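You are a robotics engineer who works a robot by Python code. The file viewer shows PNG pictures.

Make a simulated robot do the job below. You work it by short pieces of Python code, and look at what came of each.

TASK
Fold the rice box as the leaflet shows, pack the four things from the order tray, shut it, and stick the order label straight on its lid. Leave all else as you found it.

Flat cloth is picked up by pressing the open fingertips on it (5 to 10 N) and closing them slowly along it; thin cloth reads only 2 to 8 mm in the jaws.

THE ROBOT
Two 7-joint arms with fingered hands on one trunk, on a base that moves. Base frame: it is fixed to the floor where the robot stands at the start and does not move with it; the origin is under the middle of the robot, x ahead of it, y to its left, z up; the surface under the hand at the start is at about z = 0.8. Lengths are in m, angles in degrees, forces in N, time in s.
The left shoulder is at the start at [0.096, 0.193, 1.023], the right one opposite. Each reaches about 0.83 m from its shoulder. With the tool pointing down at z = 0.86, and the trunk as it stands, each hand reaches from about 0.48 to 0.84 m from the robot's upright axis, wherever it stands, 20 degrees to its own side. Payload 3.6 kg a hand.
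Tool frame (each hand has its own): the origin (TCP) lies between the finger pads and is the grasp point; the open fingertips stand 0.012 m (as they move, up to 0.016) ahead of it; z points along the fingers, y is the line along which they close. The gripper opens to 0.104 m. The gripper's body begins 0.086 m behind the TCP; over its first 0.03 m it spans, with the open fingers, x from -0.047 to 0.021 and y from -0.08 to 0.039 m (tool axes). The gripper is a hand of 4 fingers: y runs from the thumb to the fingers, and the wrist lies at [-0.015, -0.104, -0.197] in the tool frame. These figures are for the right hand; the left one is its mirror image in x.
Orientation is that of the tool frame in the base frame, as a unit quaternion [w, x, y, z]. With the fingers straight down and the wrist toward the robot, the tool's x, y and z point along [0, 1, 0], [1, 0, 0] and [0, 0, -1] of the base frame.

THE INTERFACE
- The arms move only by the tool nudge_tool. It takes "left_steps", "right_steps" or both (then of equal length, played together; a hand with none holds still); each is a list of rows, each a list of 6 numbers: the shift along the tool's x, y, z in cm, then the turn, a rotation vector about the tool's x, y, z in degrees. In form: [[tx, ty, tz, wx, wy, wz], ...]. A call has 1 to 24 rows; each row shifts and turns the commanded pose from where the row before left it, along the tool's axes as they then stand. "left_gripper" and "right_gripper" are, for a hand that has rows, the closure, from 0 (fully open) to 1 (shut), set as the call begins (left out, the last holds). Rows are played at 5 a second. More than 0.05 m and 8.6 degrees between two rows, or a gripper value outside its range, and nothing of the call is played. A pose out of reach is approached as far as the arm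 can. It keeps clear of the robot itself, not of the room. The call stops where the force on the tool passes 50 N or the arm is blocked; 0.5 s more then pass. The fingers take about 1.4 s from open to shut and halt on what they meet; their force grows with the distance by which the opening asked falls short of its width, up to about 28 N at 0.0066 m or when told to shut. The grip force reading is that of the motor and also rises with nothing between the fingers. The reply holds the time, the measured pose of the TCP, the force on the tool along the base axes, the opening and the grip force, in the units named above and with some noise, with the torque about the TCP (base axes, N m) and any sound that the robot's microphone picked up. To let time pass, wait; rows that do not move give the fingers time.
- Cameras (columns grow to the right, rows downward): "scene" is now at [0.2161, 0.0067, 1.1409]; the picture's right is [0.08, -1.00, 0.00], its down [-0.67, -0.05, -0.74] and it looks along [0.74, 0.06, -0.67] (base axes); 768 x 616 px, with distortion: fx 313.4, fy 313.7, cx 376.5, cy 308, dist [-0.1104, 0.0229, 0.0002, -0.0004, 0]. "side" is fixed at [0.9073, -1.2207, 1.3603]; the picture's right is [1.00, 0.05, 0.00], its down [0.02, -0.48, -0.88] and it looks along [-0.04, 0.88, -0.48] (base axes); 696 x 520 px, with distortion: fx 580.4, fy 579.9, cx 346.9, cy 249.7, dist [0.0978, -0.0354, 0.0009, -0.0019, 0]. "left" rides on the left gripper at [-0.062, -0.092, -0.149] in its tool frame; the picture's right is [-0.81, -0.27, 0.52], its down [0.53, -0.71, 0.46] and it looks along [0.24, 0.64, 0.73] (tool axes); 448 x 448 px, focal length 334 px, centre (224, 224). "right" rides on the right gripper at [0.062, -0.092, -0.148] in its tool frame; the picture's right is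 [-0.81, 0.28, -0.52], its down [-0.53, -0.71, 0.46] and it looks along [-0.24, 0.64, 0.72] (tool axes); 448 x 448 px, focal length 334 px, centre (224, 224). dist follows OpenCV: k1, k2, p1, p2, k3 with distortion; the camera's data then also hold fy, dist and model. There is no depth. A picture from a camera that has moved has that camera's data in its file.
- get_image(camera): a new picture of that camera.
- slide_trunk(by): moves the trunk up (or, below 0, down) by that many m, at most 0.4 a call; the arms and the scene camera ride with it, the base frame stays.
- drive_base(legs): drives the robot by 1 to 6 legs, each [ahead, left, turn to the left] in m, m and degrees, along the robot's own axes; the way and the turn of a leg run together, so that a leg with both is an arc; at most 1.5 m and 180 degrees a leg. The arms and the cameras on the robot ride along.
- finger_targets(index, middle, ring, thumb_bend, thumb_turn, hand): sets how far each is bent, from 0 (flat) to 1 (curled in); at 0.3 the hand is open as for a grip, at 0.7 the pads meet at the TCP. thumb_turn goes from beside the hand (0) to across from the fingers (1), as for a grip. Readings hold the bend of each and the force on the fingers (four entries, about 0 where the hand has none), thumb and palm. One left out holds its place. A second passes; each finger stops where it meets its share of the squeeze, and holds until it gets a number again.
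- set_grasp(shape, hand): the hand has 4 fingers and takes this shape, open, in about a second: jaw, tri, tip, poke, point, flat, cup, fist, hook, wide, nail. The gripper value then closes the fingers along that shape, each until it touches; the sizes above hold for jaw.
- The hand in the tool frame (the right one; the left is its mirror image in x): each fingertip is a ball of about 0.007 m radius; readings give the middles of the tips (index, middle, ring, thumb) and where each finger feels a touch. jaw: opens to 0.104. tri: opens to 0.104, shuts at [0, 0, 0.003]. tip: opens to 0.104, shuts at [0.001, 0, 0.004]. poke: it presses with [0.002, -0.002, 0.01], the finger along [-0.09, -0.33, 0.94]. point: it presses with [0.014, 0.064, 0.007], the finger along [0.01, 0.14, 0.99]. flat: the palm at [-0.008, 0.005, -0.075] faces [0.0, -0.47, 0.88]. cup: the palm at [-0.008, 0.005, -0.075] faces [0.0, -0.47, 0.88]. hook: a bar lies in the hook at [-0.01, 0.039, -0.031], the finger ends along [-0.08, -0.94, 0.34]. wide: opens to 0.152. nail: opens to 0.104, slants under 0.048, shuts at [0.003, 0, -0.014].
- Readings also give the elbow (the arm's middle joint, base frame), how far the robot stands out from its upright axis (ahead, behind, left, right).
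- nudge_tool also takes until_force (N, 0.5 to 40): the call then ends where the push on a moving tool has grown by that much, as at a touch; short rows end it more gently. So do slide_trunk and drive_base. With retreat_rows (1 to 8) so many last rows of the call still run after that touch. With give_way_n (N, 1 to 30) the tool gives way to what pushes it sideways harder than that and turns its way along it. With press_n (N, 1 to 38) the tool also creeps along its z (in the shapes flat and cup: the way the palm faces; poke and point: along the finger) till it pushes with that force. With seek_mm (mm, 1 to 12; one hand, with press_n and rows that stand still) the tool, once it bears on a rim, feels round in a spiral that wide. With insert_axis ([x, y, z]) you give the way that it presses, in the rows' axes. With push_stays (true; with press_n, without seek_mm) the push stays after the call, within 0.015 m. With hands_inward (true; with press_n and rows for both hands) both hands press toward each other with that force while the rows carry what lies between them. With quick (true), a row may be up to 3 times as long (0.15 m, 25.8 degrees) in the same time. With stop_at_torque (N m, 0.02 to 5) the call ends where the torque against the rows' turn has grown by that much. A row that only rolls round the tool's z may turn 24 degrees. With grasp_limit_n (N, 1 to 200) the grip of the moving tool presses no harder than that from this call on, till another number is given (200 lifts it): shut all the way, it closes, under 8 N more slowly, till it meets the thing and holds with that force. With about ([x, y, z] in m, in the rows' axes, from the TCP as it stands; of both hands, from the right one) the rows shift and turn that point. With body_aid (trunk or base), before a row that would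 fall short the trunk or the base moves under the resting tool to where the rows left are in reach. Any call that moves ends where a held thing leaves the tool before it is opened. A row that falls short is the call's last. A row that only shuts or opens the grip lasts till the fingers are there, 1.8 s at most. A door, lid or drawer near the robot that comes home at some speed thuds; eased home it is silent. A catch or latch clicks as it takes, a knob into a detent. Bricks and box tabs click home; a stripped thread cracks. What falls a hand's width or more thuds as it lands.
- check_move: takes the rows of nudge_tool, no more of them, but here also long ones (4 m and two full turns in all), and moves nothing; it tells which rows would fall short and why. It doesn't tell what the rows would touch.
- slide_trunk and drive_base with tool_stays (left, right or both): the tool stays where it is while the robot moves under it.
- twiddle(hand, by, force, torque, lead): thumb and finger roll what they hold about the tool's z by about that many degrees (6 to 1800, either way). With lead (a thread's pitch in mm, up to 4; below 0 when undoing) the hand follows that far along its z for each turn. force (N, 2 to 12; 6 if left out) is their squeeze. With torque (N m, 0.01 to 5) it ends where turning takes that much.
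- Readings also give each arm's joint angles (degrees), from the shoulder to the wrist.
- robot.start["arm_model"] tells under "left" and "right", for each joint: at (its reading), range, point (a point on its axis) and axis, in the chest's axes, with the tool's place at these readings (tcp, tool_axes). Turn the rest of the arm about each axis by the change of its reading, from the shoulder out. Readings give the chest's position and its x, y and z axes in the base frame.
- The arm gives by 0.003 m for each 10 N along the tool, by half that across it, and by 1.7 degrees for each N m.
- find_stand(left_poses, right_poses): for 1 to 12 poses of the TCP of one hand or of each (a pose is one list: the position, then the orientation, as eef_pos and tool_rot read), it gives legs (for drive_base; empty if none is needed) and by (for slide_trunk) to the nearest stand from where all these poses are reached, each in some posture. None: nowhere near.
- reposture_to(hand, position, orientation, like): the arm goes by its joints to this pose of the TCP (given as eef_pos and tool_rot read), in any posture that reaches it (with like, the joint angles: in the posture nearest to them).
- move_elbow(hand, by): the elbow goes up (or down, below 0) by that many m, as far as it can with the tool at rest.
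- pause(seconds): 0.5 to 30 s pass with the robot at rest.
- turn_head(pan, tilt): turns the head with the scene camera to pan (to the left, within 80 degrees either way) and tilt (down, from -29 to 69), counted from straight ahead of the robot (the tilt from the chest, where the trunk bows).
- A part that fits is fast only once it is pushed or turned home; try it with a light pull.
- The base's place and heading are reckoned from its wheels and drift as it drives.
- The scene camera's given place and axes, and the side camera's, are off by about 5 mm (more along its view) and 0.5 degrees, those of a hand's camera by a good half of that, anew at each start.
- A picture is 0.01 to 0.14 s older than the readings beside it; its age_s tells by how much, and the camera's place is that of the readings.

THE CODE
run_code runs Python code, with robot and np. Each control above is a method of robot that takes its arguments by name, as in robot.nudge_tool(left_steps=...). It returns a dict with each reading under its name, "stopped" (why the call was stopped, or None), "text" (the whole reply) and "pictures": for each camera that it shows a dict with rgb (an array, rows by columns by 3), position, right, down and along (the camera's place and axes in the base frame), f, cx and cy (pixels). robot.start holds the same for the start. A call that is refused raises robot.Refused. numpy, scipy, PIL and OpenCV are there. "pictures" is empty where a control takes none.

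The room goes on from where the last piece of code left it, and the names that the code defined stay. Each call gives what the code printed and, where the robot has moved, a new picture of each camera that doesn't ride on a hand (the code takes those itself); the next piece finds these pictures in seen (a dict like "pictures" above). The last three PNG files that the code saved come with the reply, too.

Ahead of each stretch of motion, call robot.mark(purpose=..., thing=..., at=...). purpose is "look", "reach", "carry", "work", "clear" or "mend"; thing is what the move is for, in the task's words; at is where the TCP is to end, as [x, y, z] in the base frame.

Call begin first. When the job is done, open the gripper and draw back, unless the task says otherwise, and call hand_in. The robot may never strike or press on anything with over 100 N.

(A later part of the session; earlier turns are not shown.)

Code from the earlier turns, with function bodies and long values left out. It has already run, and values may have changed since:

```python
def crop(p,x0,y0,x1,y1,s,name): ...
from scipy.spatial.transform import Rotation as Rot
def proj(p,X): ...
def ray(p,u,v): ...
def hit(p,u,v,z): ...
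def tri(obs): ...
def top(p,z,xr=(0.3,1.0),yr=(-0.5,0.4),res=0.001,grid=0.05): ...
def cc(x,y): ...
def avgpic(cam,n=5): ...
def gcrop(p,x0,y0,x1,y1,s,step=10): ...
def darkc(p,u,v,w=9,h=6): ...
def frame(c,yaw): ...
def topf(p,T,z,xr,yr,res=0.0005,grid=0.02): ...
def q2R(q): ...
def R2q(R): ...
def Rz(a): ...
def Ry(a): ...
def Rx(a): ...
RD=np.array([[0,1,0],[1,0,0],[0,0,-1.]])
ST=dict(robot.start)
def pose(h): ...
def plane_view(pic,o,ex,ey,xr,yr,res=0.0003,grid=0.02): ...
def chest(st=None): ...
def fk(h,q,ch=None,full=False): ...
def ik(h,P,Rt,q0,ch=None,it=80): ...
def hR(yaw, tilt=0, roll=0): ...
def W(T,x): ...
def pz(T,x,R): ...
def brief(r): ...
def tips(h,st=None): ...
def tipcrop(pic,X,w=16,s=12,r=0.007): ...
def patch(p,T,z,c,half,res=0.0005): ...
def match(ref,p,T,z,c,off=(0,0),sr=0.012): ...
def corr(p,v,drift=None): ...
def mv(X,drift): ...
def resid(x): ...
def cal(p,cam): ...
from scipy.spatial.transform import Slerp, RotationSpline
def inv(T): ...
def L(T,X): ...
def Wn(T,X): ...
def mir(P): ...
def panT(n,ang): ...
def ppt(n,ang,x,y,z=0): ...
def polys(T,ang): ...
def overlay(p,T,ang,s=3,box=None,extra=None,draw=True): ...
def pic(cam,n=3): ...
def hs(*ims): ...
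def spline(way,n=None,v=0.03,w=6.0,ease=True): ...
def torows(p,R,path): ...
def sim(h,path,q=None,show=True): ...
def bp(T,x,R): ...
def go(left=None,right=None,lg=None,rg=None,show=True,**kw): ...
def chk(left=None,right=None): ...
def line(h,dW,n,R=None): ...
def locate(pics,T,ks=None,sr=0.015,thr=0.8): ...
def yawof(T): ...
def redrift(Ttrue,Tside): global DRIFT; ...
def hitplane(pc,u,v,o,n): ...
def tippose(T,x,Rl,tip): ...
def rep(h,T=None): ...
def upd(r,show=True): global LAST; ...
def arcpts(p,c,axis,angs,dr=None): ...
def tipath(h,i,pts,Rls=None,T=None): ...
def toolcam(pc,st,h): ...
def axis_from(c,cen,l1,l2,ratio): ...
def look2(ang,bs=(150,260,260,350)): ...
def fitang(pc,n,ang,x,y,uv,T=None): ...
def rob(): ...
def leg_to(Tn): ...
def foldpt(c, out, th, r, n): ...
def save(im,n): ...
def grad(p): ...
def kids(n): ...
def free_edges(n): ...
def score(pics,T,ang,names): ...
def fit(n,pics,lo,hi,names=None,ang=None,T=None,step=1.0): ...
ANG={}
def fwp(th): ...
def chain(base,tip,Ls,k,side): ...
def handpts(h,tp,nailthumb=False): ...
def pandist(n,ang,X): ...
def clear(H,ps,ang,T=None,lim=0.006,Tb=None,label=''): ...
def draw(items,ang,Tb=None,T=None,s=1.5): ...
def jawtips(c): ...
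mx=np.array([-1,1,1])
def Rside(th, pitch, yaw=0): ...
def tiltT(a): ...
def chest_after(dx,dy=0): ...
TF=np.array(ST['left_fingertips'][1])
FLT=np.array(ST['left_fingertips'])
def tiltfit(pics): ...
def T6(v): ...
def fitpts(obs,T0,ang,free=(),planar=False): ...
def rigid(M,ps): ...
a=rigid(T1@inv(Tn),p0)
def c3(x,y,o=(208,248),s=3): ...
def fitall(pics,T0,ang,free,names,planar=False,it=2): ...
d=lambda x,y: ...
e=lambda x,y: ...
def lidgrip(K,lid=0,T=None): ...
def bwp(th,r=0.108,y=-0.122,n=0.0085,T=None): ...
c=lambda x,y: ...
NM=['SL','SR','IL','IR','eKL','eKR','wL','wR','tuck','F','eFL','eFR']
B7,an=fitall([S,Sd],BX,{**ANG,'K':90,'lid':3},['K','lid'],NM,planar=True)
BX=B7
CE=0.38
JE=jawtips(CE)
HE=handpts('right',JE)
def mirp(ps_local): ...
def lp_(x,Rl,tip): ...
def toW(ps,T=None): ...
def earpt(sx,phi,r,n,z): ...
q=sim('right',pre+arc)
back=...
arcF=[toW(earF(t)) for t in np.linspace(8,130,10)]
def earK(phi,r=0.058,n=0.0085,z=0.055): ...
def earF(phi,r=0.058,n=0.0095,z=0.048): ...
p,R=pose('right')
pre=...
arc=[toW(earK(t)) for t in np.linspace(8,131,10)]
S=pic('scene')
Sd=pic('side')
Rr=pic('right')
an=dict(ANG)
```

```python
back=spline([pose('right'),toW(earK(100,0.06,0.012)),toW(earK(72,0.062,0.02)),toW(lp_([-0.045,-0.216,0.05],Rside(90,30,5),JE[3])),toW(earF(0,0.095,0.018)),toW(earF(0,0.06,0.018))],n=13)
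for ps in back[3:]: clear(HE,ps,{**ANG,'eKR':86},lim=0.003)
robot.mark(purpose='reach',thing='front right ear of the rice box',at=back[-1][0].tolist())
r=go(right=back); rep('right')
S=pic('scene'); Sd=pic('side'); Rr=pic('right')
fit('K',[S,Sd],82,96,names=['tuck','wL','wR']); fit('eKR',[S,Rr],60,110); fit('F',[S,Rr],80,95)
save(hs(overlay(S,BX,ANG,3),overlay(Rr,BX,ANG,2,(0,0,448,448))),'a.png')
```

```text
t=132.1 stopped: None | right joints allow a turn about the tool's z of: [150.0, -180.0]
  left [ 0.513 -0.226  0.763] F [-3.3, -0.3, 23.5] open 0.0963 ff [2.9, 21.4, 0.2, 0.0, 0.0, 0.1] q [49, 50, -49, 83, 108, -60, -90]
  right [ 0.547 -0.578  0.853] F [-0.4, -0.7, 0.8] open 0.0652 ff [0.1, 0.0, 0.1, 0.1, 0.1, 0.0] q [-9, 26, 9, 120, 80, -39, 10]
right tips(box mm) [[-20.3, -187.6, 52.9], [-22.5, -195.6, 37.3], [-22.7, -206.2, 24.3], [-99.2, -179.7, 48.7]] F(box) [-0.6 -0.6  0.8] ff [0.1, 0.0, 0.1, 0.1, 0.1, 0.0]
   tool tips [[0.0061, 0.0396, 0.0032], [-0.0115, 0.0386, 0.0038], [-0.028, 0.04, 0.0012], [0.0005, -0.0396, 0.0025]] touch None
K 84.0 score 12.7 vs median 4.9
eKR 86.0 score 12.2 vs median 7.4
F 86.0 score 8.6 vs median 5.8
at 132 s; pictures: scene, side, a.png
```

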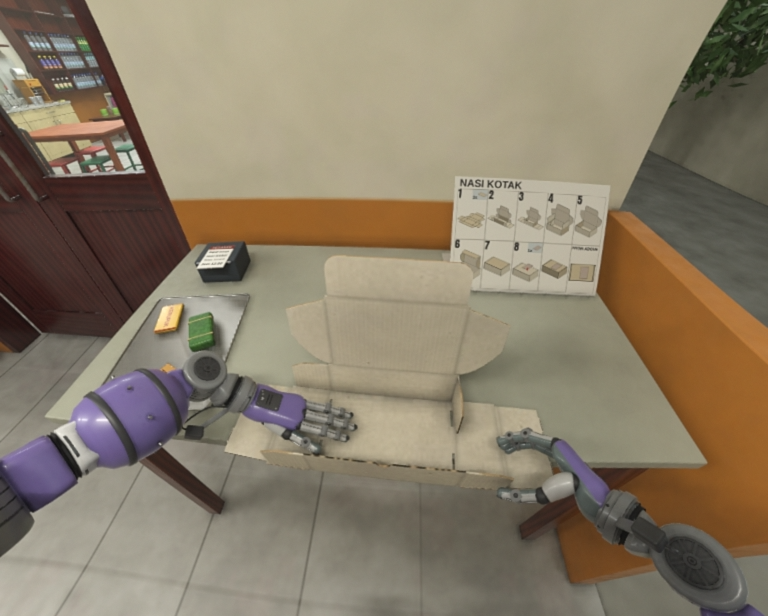

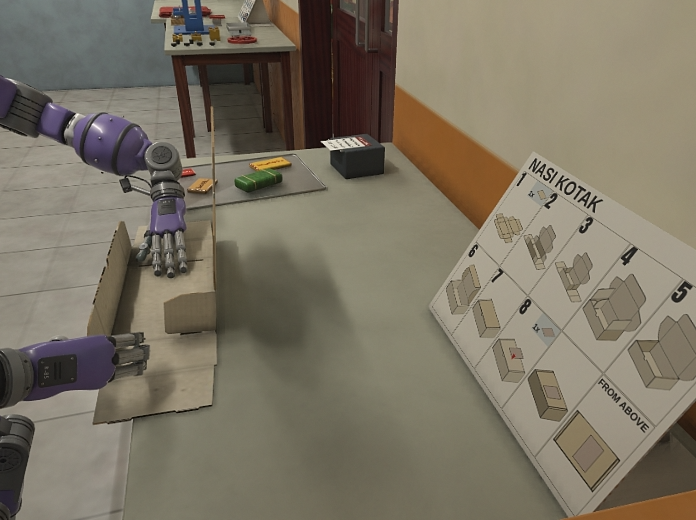

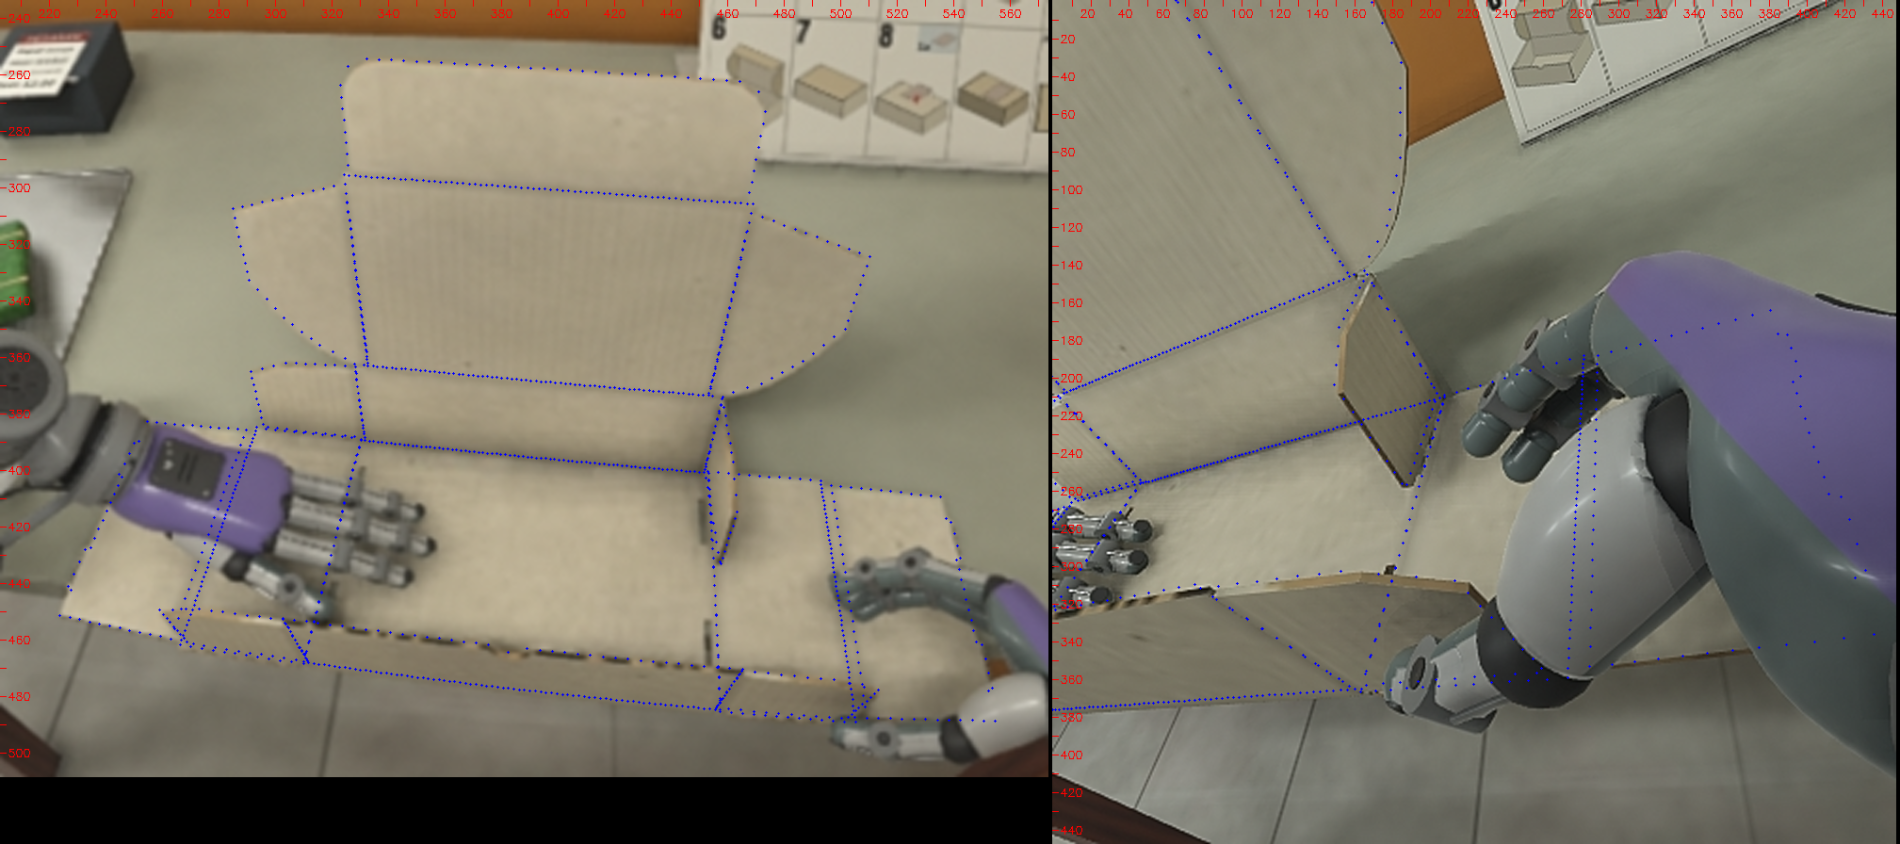

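```python
arcF=[toW(earF(t,z=0.044)) for t in np.linspace(6,131,11)]
robot.mark(purpose='work',thing='front right ear of the rice box',at=arcF[-1][0].tolist())
r=go(right=arcF); rep('right')
S=pic('scene'); Rr=pic('right'); an=dict(ANG); fit('eFR',[S,Rr],100,150,ang=an); fit('eKR',[S,Rr],80,140,ang=an)
i1=overlay(Rr,BX,an,2,(0,0,448,448))
robot.mark(purpose='clear',thing='front right ear of the rice box',at=toW(earF(80,0.058,0.016))[0].tolist())
r=go(right=[toW(earF(t,0.058,n,0.046)) for t,n in [(122,0.0095),(108,0.0095),(94,0.011),(82,0.014),(78,0.016)]]); 
S=pic('scene'); Sd=pic('side'); Rr=pic('right')
fit('K',[S,Sd],78,96,names=['tuck','wL','wR']); fit('F',[S,Sd],78,95,names=['F','eFL']); fit('eKR',[S,Rr],60,110); fit('eFR',[S,Rr],60,110)
save(hs(i1,overlay(Rr,BX,ANG,2,(0,0,448,448))),'a.png')
```

```text
t=134.8 stopped: None | right joints allow a turn about the tool's z of: [20.0, -20.0]
  left [ 0.513 -0.226  0.763] F [-4.5, 0.7, 24.6] open 0.0001 ff [2.8, 21.7, 0.2, 0.1, 0.0, 0.1] q [49, 50, -49, 82, 108, -60, -90]
  right [ 0.596 -0.48   0.849] F [1.5, -1.0, 0.6] open 0.0626 ff [1.1, 0.0, 0.0, 0.0, 0.9, 0.0] q [3, 12, -4, 118, 41, -36, 37]
right tips(box mm) [[50.4, -111.6, 47.6], [46.2, -119.2, 33.3], [44.3, -129.6, 20.3], [-25.4, -89.3, 43.9]] F(box) [ 1.2 -1.3  0.6] ff [1.1, 0.0, 0.0, 0.0, 0.9, 0.0]
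   tool tips [[0.0051, 0.0402, 0.0041], [-0.0115, 0.0386, 0.0038], [-0.028, 0.04, 0.0012], [0.0007, -0.0388, 0.0037]] touch [[0.0092, 0.0429, 0.0109], None, None, [0.0056, -0.0432, 0.0115]]
eFR 129.0 score 10.2 vs median 5.5
eKR 117.0 score 12.9 vs median 6.3
t=136.2 stopped: None | right joints allow a turn about the tool's z of: [140.0, -10.0]
  left [ 0.513 -0.226  0.763] F [-4.4, 0.3, 24.1] open 0.096 ff [2.7, 21.3, 0.2, 0.1, 0.1, 0.1] q [49, 50, -49, 82, 109, -60, -90]
  right [ 0.611 -0.536  0.852] F [0.2, 1.0, -0.2] open 0.064 ff [0.0, 0.0, 0.1, 0.0, 0.0, 0.0] q [2, 21, 1, 117, 52, -34, 35]
K 80.0 score 14.1 vs median 4.6
F 84.0 score 14.7 vs median 9.1
eKR 88.0 score 12.4 vs median 7.9
eFR 80.0 score 9.4 vs median 5.7
at 136 s; pictures: scene, side, a.png
```

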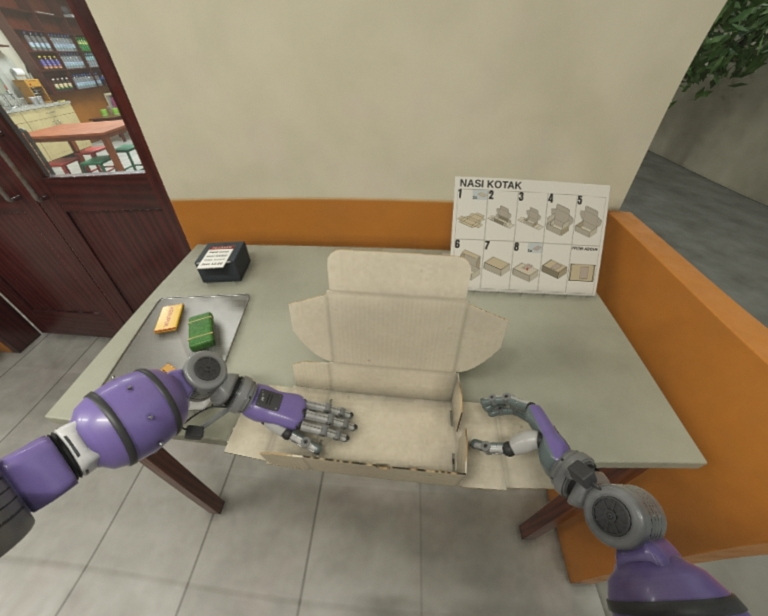

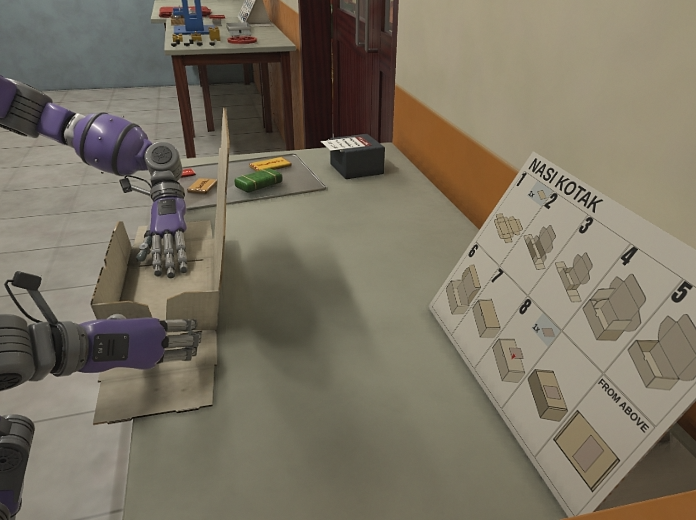

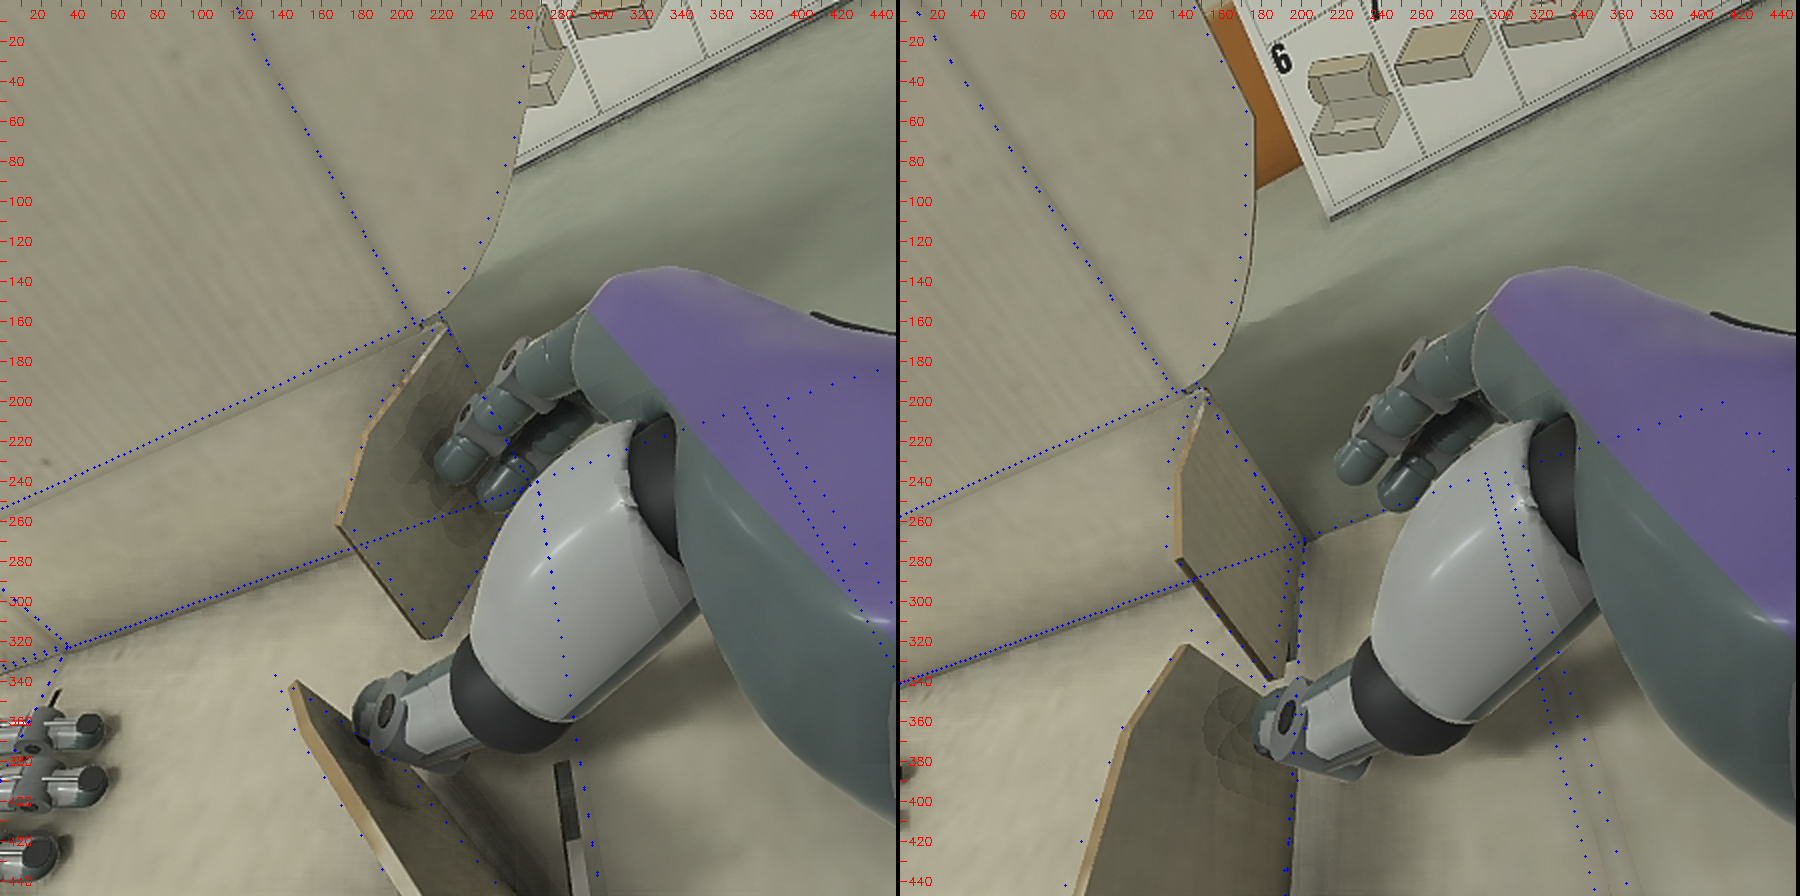

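```python
def toL(ps,T=None): return toW(mirp(ps),T)
p,R=pose('right')
rh=bp(BX,[0.010,-0.052,0.02],hR(45))
rp=spline([(p,R),(p+BX[:3,:3]@np.array([-0.005,-0.01,0.06]),R),bp(BX,[0.0,-0.085,0.125],Rz(20)@Rx(20)@RD),bp(BX,[0.008,-0.055,0.08],hR(42)),rh],n=18)
p,R=pose('left')
le=toL(earK(0,0.125,0.017,0.06))
lp=spline([(p,R),(p+[0,0,0.025],R),tippose(BX,[0.0,0.2,0.06],hR(-90,8),TF),le],n=18)
HF=handpts('left',FLT); HH=handpts('right',jawtips(0.45)); HEL=handpts('left',JE*mx)
for i in range(0,18,2): clear(HH,rp[i],ANG,label='R%d'%i); clear(HF,lp[i],ANG,label='L%d'%i)
clear(HH,rh,ANG); clear(handpts('left',jawtips(0)*mx),le,ANG); clear(HF,le,ANG)
sim('right',rp); q=sim('left',lp); chk(lp,rp)
```

```text
R0 
L0 
R2 
L2 
R4 
L4 
R6 
L6 
R8 
L8 
R10 
L10 
R12 
L12 
R14 
L14 
R16 
L16 
 
 
 
right worst 0.0 max step 7 end [ 50.  34. -53. 114.  32. -65.  17.]
left worst 0.0 max step 7 end [ 30.  48. -11.  77. 117. -53. -13.]
every row is in reach
left fingertips at the last pose, as now bent (base frame): [[0.648, -0.089, 0.873], [0.656, -0.078, 0.851], [0.643, -0.064, 0.836], [0.611, -0.096, 0.91]]
right fingertips at the last pose, as now bent (base frame): [[0.598, -0.392, 0.819], [0.613, -0.401, 0.819], [0.628, -0.409, 0.822], [0.562, -0.463, 0.82]]
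at 136 s; pictures: scene, side
```

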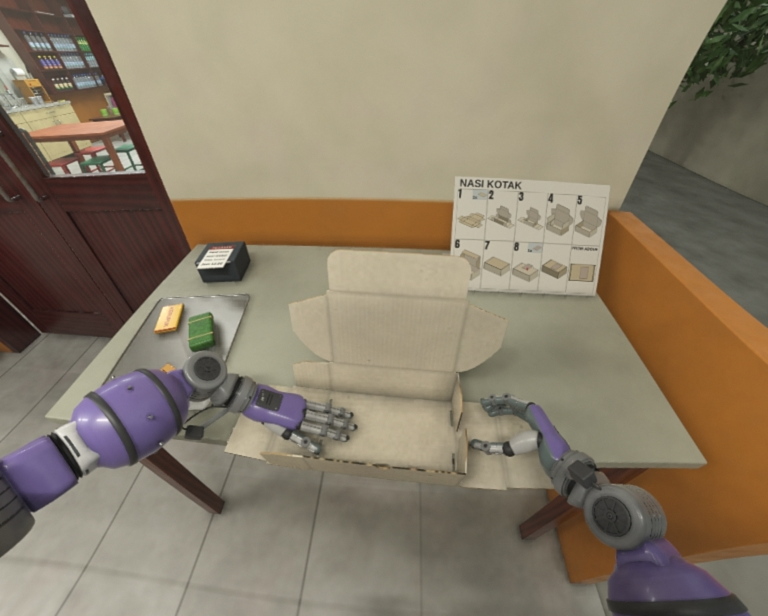

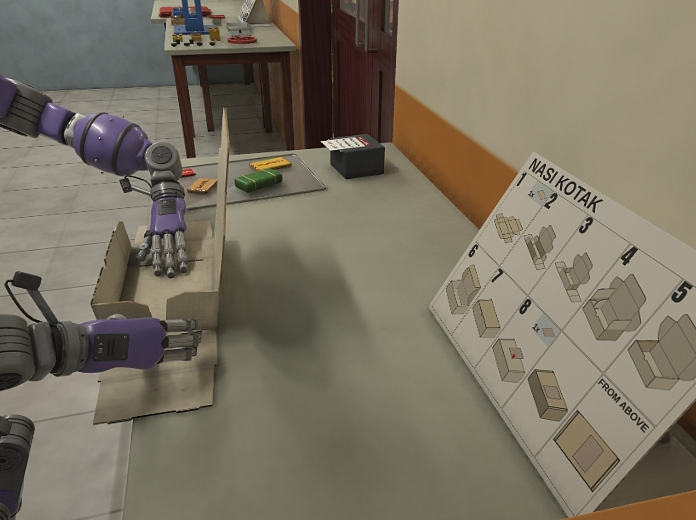

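```python
def cmd(h):
    p,R=pose(h); F=np.array(ST[h+'_ft_force']); M=np.array(ST[h+'_torque'])
    if np.linalg.norm(F)<3: return p,R
    z=R[:,2]; Fa=z*(F@z)
    return p-(Fa*0.0003+(F-Fa)*0.00015), Rot.from_rotvec(-np.radians(1.7)*M).as_matrix()@R
print(ST['left_torque'],cmd('left')[0]-pose('left')[0])
robot.mark(purpose='reach',thing='left ears of the rice box',at=le[0].tolist())
r=go(left=lp,right=rp,rg=0.45,left_from=cmd('left'),show=False)
print('left off by',(pose('left')[0]-le[0])*1000,np.degrees(Rot.from_matrix(pose('left')[1]@le[1].T).as_rotvec()))
r=upd(robot.set_grasp(shape='jaw',hand='left'),False)
a=bp(BX,[0.010,-0.052,0.011],hR(45,0.8))
r=go(right=spline([pose('right'),a],n=2)+[a]*4,press_n=18,push_stays=True,show=False); rep('right'); rep('left')
S=pic('scene'); Sd=pic('side')
NM=['SL','SR','IL','IR','eKL','wL','wR','tuck','F','eFL']
BX,an=fitall([S,Sd],BX,ANG,['K','F'],NM,planar=True); ANG.update(an)
save(hs(overlay(S,BX,ANG,3),overlay(Sd,BX,ANG,3)),'a.png')
```

```text
[-2.29, -1.0, -0.36] [ 0.001 -0.001 -0.007]
Traceback (most recent call last):
  File "code63", line 9, in <module>
    r=go(left=lp,right=rp,rg=0.45,left_from=cmd('left'),show=False)
  File "code13", line 14, in go
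    r=upd(robot.nudge_tool(**a),False)
          ~~~~~~~~~~~~~~~~^^^^^
Refused: row 7 steps farther than a row can; nothing moved
at 136 s; pictures: scene, side
```

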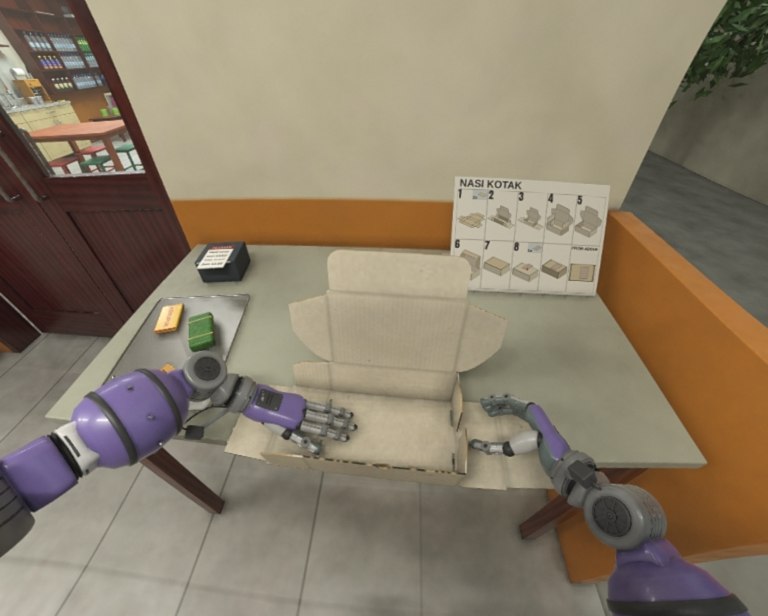

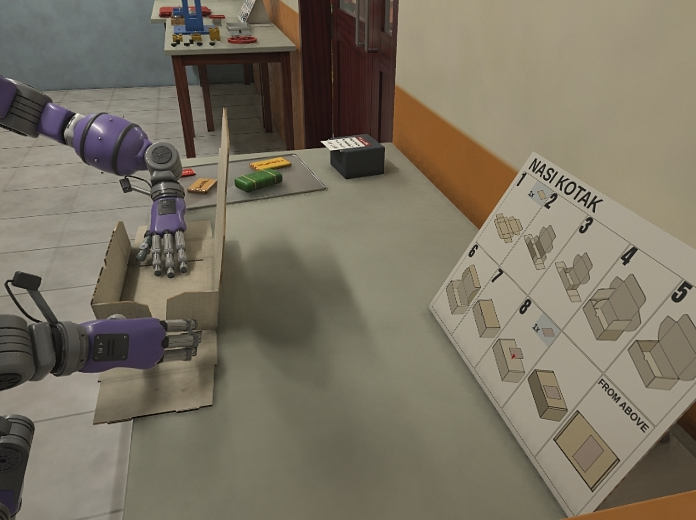

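```python
def interp(a,b,u): return (a[0]+(b[0]-a[0])*u, Slerp([0,1],Rot.from_matrix([a[1],b[1]]))(u).as_matrix())
def go(left=None,right=None,lg=None,rg=None,show=True,**kw):
    paths={h:list(p) for h,p in {'left':left,'right':right}.items() if p is not None}; n=max(len(p) for p in paths.values())
    for h in paths: paths[h]=[kw.pop(h+'_from',None) or pose(h)]+paths[h]+[paths[h][-1]]*(n-len(paths[h]))
    out={h:[] for h in paths}
    for i in range(n):
        k=int(np.ceil(max(max(np.linalg.norm(p[i+1][0]-p[i][0])/0.049,np.degrees(Rot.from_matrix(p[i][1].T@p[i+1][1]).magnitude())/8.5,0.5) for p in paths.values())))
        for h,p in paths.items(): out[h]+=[interp(p[i],p[i+1],(j+1)/k) for j in range(k)]
    rows={h:torows(*paths[h][0],out[h]) for h in paths}; n=len(next(iter(rows.values())))
    for i in range(0,n,24):
        a=dict(kw)
        for h in rows: a[h+'_steps']=rows[h][i:i+24]
        if i==0:
            if lg is not None: a['left_gripper']=lg
            if rg is not None: a['right_gripper']=rg
        r=upd(robot.nudge_tool(**a),False)
        if r['stopped'] or 'out of reach' in r['text']: show=True; break
    if show: brief(r)
    return r
p,R=pose('right')
rp=spline([(p,R),(p+BX[:3,:3]@np.array([-0.005,-0.01,0.06]),R),bp(BX,[0.0,-0.085,0.125],Rz(20)@Rx(20)@RD),bp(BX,[0.008,-0.055,0.08],hR(42)),rh],n=23)
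p,R=pose('left')
lp=spline([(p,R),(p+[0,0,0.025],R),tippose(BX,[0.0,0.2,0.06],hR(-90,8),TF),le],n=23)
r=go(left=lp,right=rp,rg=0.45,left_from=cmd('left'),show=False)
print('left off by',(pose('left')[0]-le[0])*1000,np.degrees(Rot.from_matrix(pose('left')[1]@le[1].T).as_rotvec()))
r=upd(robot.set_grasp(shape='jaw',hand='left'),False)
a=bp(BX,[0.010,-0.052,0.011],hR(45,0.8))
r=go(right=spline([pose('right'),a],n=2)+[a]*4,press_n=18,push_stays=True,show=False); rep('right'); rep('left')
S=pic('scene'); Sd=pic('side')
NM=['SL','SR','IL','IR','eKL','wL','wR','tuck','F','eFL']
BX,an=fitall([S,Sd],BX,ANG,['K','F'],NM,planar=True); ANG.update(an)
save(hs(overlay(S,BX,ANG,3),overlay(Sd,BX,ANG,3)),'a.png')
```

```text
left off by [-2.329  5.679 -6.322] [ 0.385  0.803 -0.398]
right tips(box mm) [[31.8, -20.4, 7.5], [43.5, -32.2, 6.0], [55.6, -43.8, 9.6], [-14.4, -76.4, 7.0]] F(box) [ 0.6 -1.4 18.2] ff [0.0, 0.8, 0.0, 0.0, 17.7, 0.0]
   tool tips [[0.0059, 0.0353, 0.0036], [-0.0107, 0.0352, 0.005], [-0.0274, 0.0355, 0.0013], [-0.0007, -0.037, 0.0037]] touch [None, [-0.009, 0.0349, 0.0116], None, [0.0038, -0.0404, 0.012]]
left tips(box mm) [[110.3, 248.9, 52.3], [113.7, 258.5, 38.0], [114.6, 269.7, 26.1], [-4.9, 254.3, 49.2]] F(box) [-0.   0.8 -0.1] ff [0.1, 0.0, 0.1, 0.0, 0.0, 0.1]
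   tool tips [[-0.006, 0.0555, 0.0041], [0.0111, 0.059, 0.0031], [0.0271, 0.0599, -0.0005], [0.0002, -0.0597, 0.0024]] touch None
score 12.7 {'K': 80.0, 'F': 86.9} moved [-0.5 20.2  0. ] -0.41
at 144 s; pictures: scene, side, a.png
```

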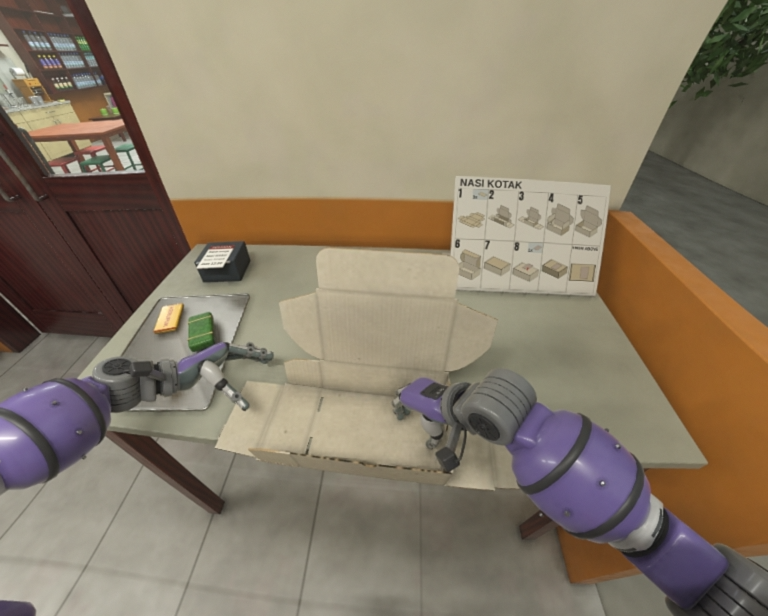

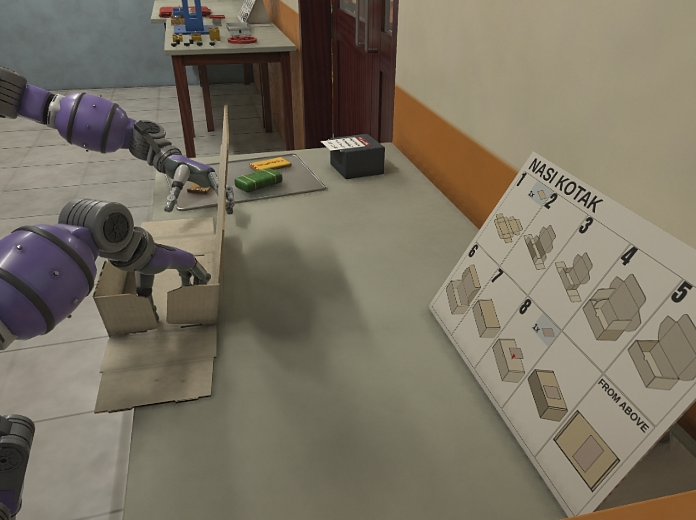

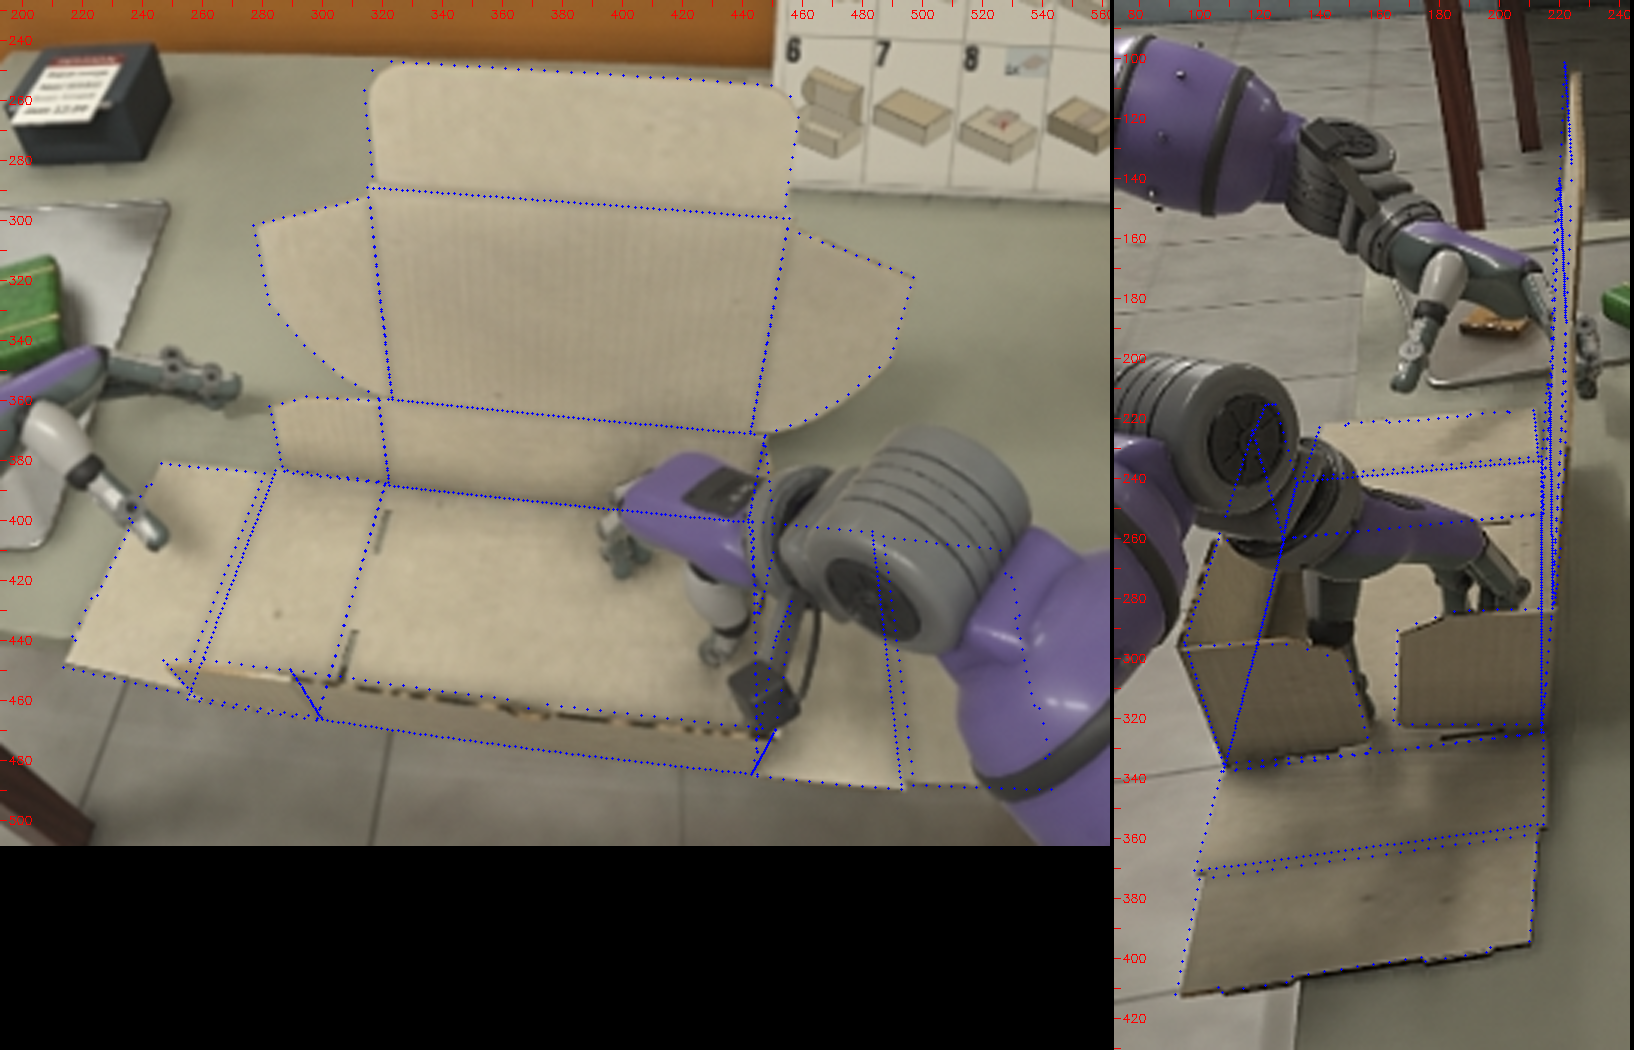

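```python
def lean(ps,sx,deg):
    # shift with the wall's outward lean at the pushing height
    return (ps[0]+np.array([sx*0.052*np.tan(np.radians(deg)),0,0]),ps[1])
dK=90-ANG['K']
pre=spline([pose('left'),toL(lean(earK(0,0.094,0.017),1,dK)),toL(lean(earK(0,0.06,0.015),1,dK))],n=6)
arc=[toL(lean(earK(t),1,np.interp(t,[0,50,110,131],[dK,4,6,7]))) for t in np.linspace(6,134,11)]
for ps in pre: clear(HEL,ps,ANG,lim=0.004)
chk(left=pre+arc)
robot.mark(purpose='work',thing='rear left ear of the rice box',at=arc[-1][0].tolist())
r=go(left=pre+arc,lg=CE); rep('left')
S=pic('scene'); Sd=pic('side'); Lc=pic('left')
fit('K',[S,Sd],74,96,names=['tuck','wL','wR']); an=dict(ANG); fit('eKL',[S,Lc],100,150,ang=an)
save(hs(overlay(S,BX,an,3),overlay(Lc,BX,an,2,(0,0,448,448))),'a.png')
```

```text
every row is in reach
left fingertips at the last pose, as now bent (base frame): [[0.59, -0.262, 0.858], [0.589, -0.253, 0.844], [0.585, -0.242, 0.832], [0.481, -0.304, 0.854]]
t=148.2 stopped: None | left joints allow a turn about the tool's z of: [0.0, -20.0]
  left [ 0.534 -0.279  0.856] F [-0.6, 1.0, -0.5] open 0.0635 ff [0.9, 0.0, 0.0, 0.1, 0.1, 0.0] q [36, 65, -57, 113, 137, 7, -16]
  right [ 0.584 -0.427  0.815] F [-1.3, 0.1, 18.4] open 0.057 ff [0.1, 0.0, 0.1, 0.1, 18.2, 0.0] q [43, 29, -45, 113, 30, -67, 9]
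left tips(box mm) [[35.6, 85.3, 55.2], [34.5, 94.2, 39.6], [34.3, 106.0, 28.8], [-42.6, 76.7, 50.3]] F(box) [-0.4  1.1 -0.5] ff [0.9, 0.0, 0.0, 0.1, 0.1, 0.0]
   tool tips [[-0.0063, 0.0381, 0.0046], [0.0116, 0.0385, 0.0047], [0.0268, 0.0403, 0.0], [0.0002, -0.0404, 0.0021]] touch [[-0.0098, 0.0402, 0.0122], None, None, None]
K 85.0 score 13.2 vs median 4.2
eKL 134.0 score 11.6 vs median 6.1
at 148 s; pictures: scene, side, a.png
```

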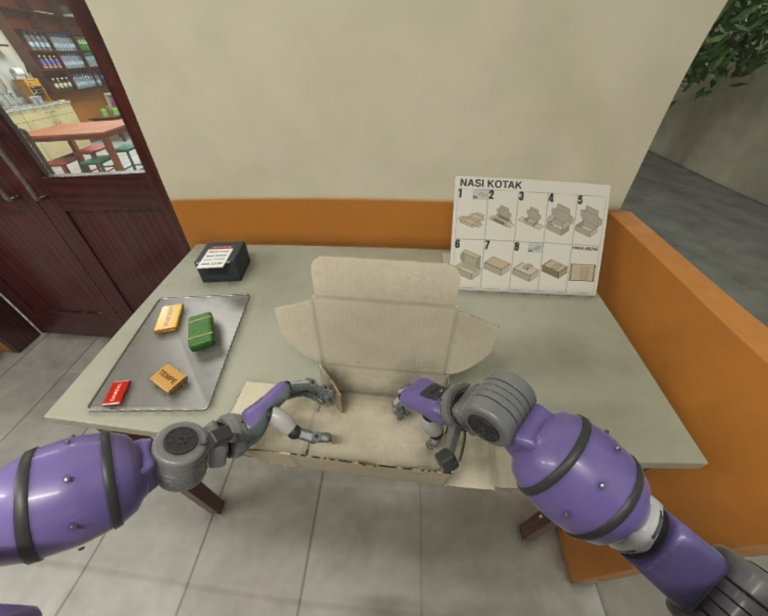

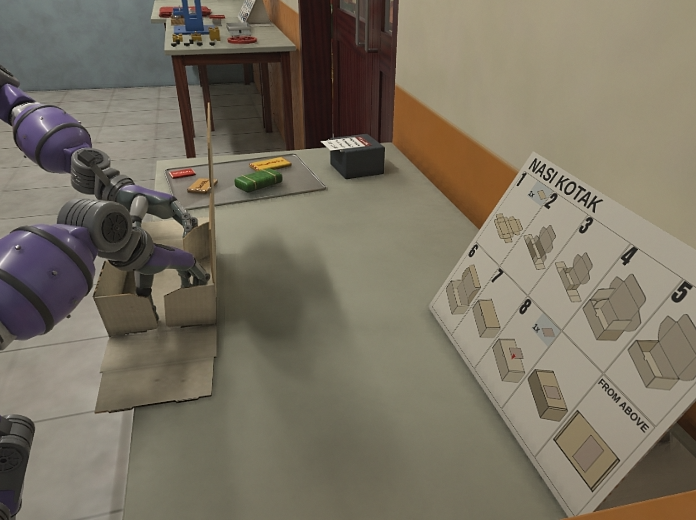

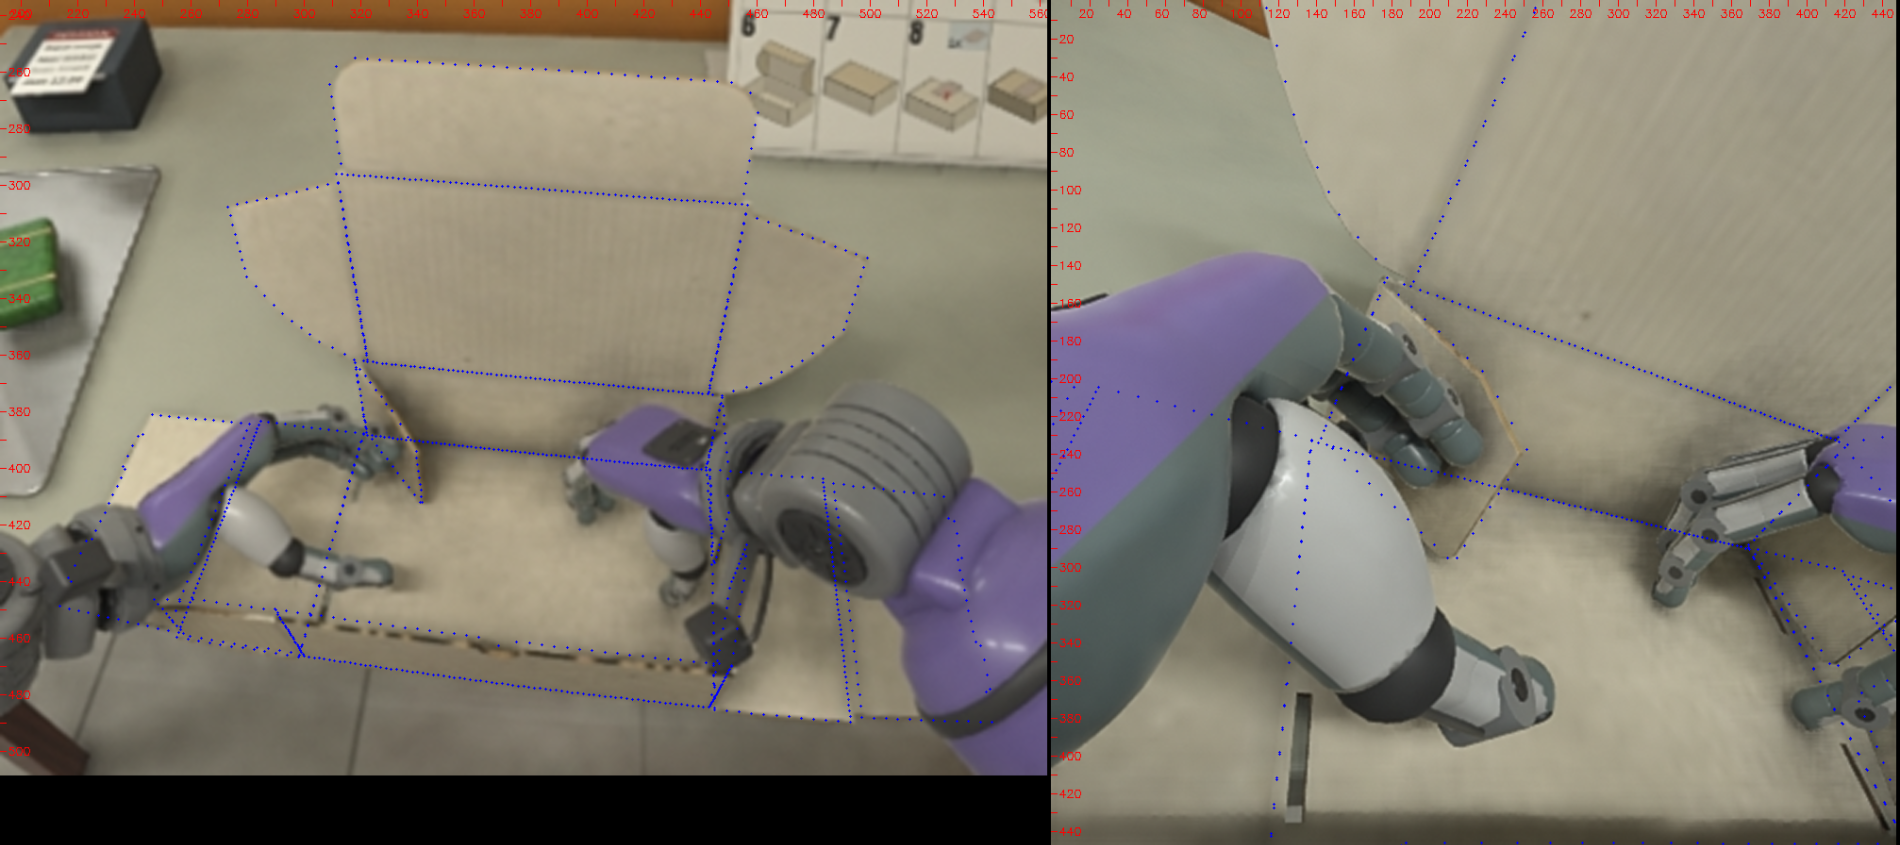

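```python
def earF(phi,r=0.058,n=0.0095,z=0.044): return lp_(earpt(-1,phi,r,n,z),Rside(90,30,np.interp(phi,[0,50,130],[8,22,33])),JE[3])
back=spline([pose('left'),toL(lean(earK(100,0.06,0.012),1,5)),toL(lean(earK(72,0.062,0.02),1,5)),toL(lp_([-0.045,-0.218,0.05],Rside(90,30,5),JE[3])),toL(earF(0,0.096,0.02,0.048)),toL(earF(0,0.06,0.02,0.048))],n=13)
arcF=[toL(lean(earF(t),-1,np.interp(t,[0,50,131],[5,2,4]))) for t in np.linspace(6,131,11)]
clear(HEL,arcF[-1],{**ANG,'eFL':131,'eKL':88,'F':86})
sim('left',back+arcF); chk(left=back+arcF)
robot.mark(purpose='work',thing='front left ear of the rice box',at=arcF[-1][0].tolist())
r=go(left=back+arcF); rep('left')
S=pic('scene'); Lc=pic('left'); an=dict(ANG); fit('eFL',[S,Lc],100,150,ang=an); fit('eKL',[S,Lc],70,140,ang=an)
i1=overlay(Lc,BX,an,2,(0,0,448,448))
robot.mark(purpose='clear',thing='front left ear of the rice box',at=toL(earF(80,0.058,0.016))[0].tolist())
r=go(left=[toL(earF(t,0.058,n,0.046)) for t,n in [(122,0.0095),(108,0.0095),(94,0.011),(80,0.015),(72,0.02)]],show=False)
S=pic('scene'); Sd=pic('side'); Lc=pic('left')
fit('K',[S,Sd],74,96,names=['tuck','wL','wR']); fit('F',[S,Sd],76,95,names=['F','eFR']); fit('eKL',[S,Lc],60,110); fit('eFL',[S,Lc],60,110)
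save(hs(i1,overlay(Lc,BX,ANG,2,(0,0,448,448))),'a.png')
```

```text
thP-eFL:-5 thD-eFL:-4 idxD-eKL:-2 midD-eKL:4
left worst 0.0 max step 12 end [ -2.  16.   2. 120.  37. -31.  47.]
every row is in reach
left fingertips at the last pose, as now bent (base frame): [[0.564, -0.228, 0.851], [0.558, -0.222, 0.837], [0.55, -0.213, 0.825], [0.507, -0.282, 0.847]]
t=154.2 stopped: None | left joints allow a turn about the tool's z of: [20.0, -20.0]
  left [ 0.533 -0.25   0.85 ] F [1.4, 1.7, -0.1] open 0.0648 ff [0.0, 0.0, 0.0, 0.0, 0.9, 0.1] q [20, 60, -45, 120, 144, 31, -24]
  right [ 0.584 -0.428  0.815] F [0.3, 0.2, 17.8] open 0.0581 ff [0.0, 0.0, 0.0, 0.0, 18.0, 0.1] q [43, 29, -45, 113, 30, -67, 9]
left tips(box mm) [[38.9, 130.0, 47.7], [33.9, 135.9, 32.8], [29.0, 146.6, 22.0], [-30.3, 90.1, 44.7]] F(box) [ 1.8  1.3 -0.1] ff [0.0, 0.0, 0.0, 0.0, 0.9, 0.1]
   tool tips [[-0.0051, 0.0393, 0.0038], [0.0116, 0.0385, 0.0047], [0.0268, 0.0403, 0.0], [0.0002, -0.0404, 0.0021]] touch [None, None, None, [-0.0036, -0.0491, 0.004]]
eFL 132.0 score 11.5 vs median 5.4
eKL 90.0 score 12.9 vs median 5.6
K 83.0 score 13.2 vs median 4.8
F 85.0 score 12.1 vs median 8.1
eKL 88.0 score 12.6 vs median 7.4
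eFL 92.0 score 9.1 vs median 5.0
at 156 s; pictures: scene, side, a.png
```

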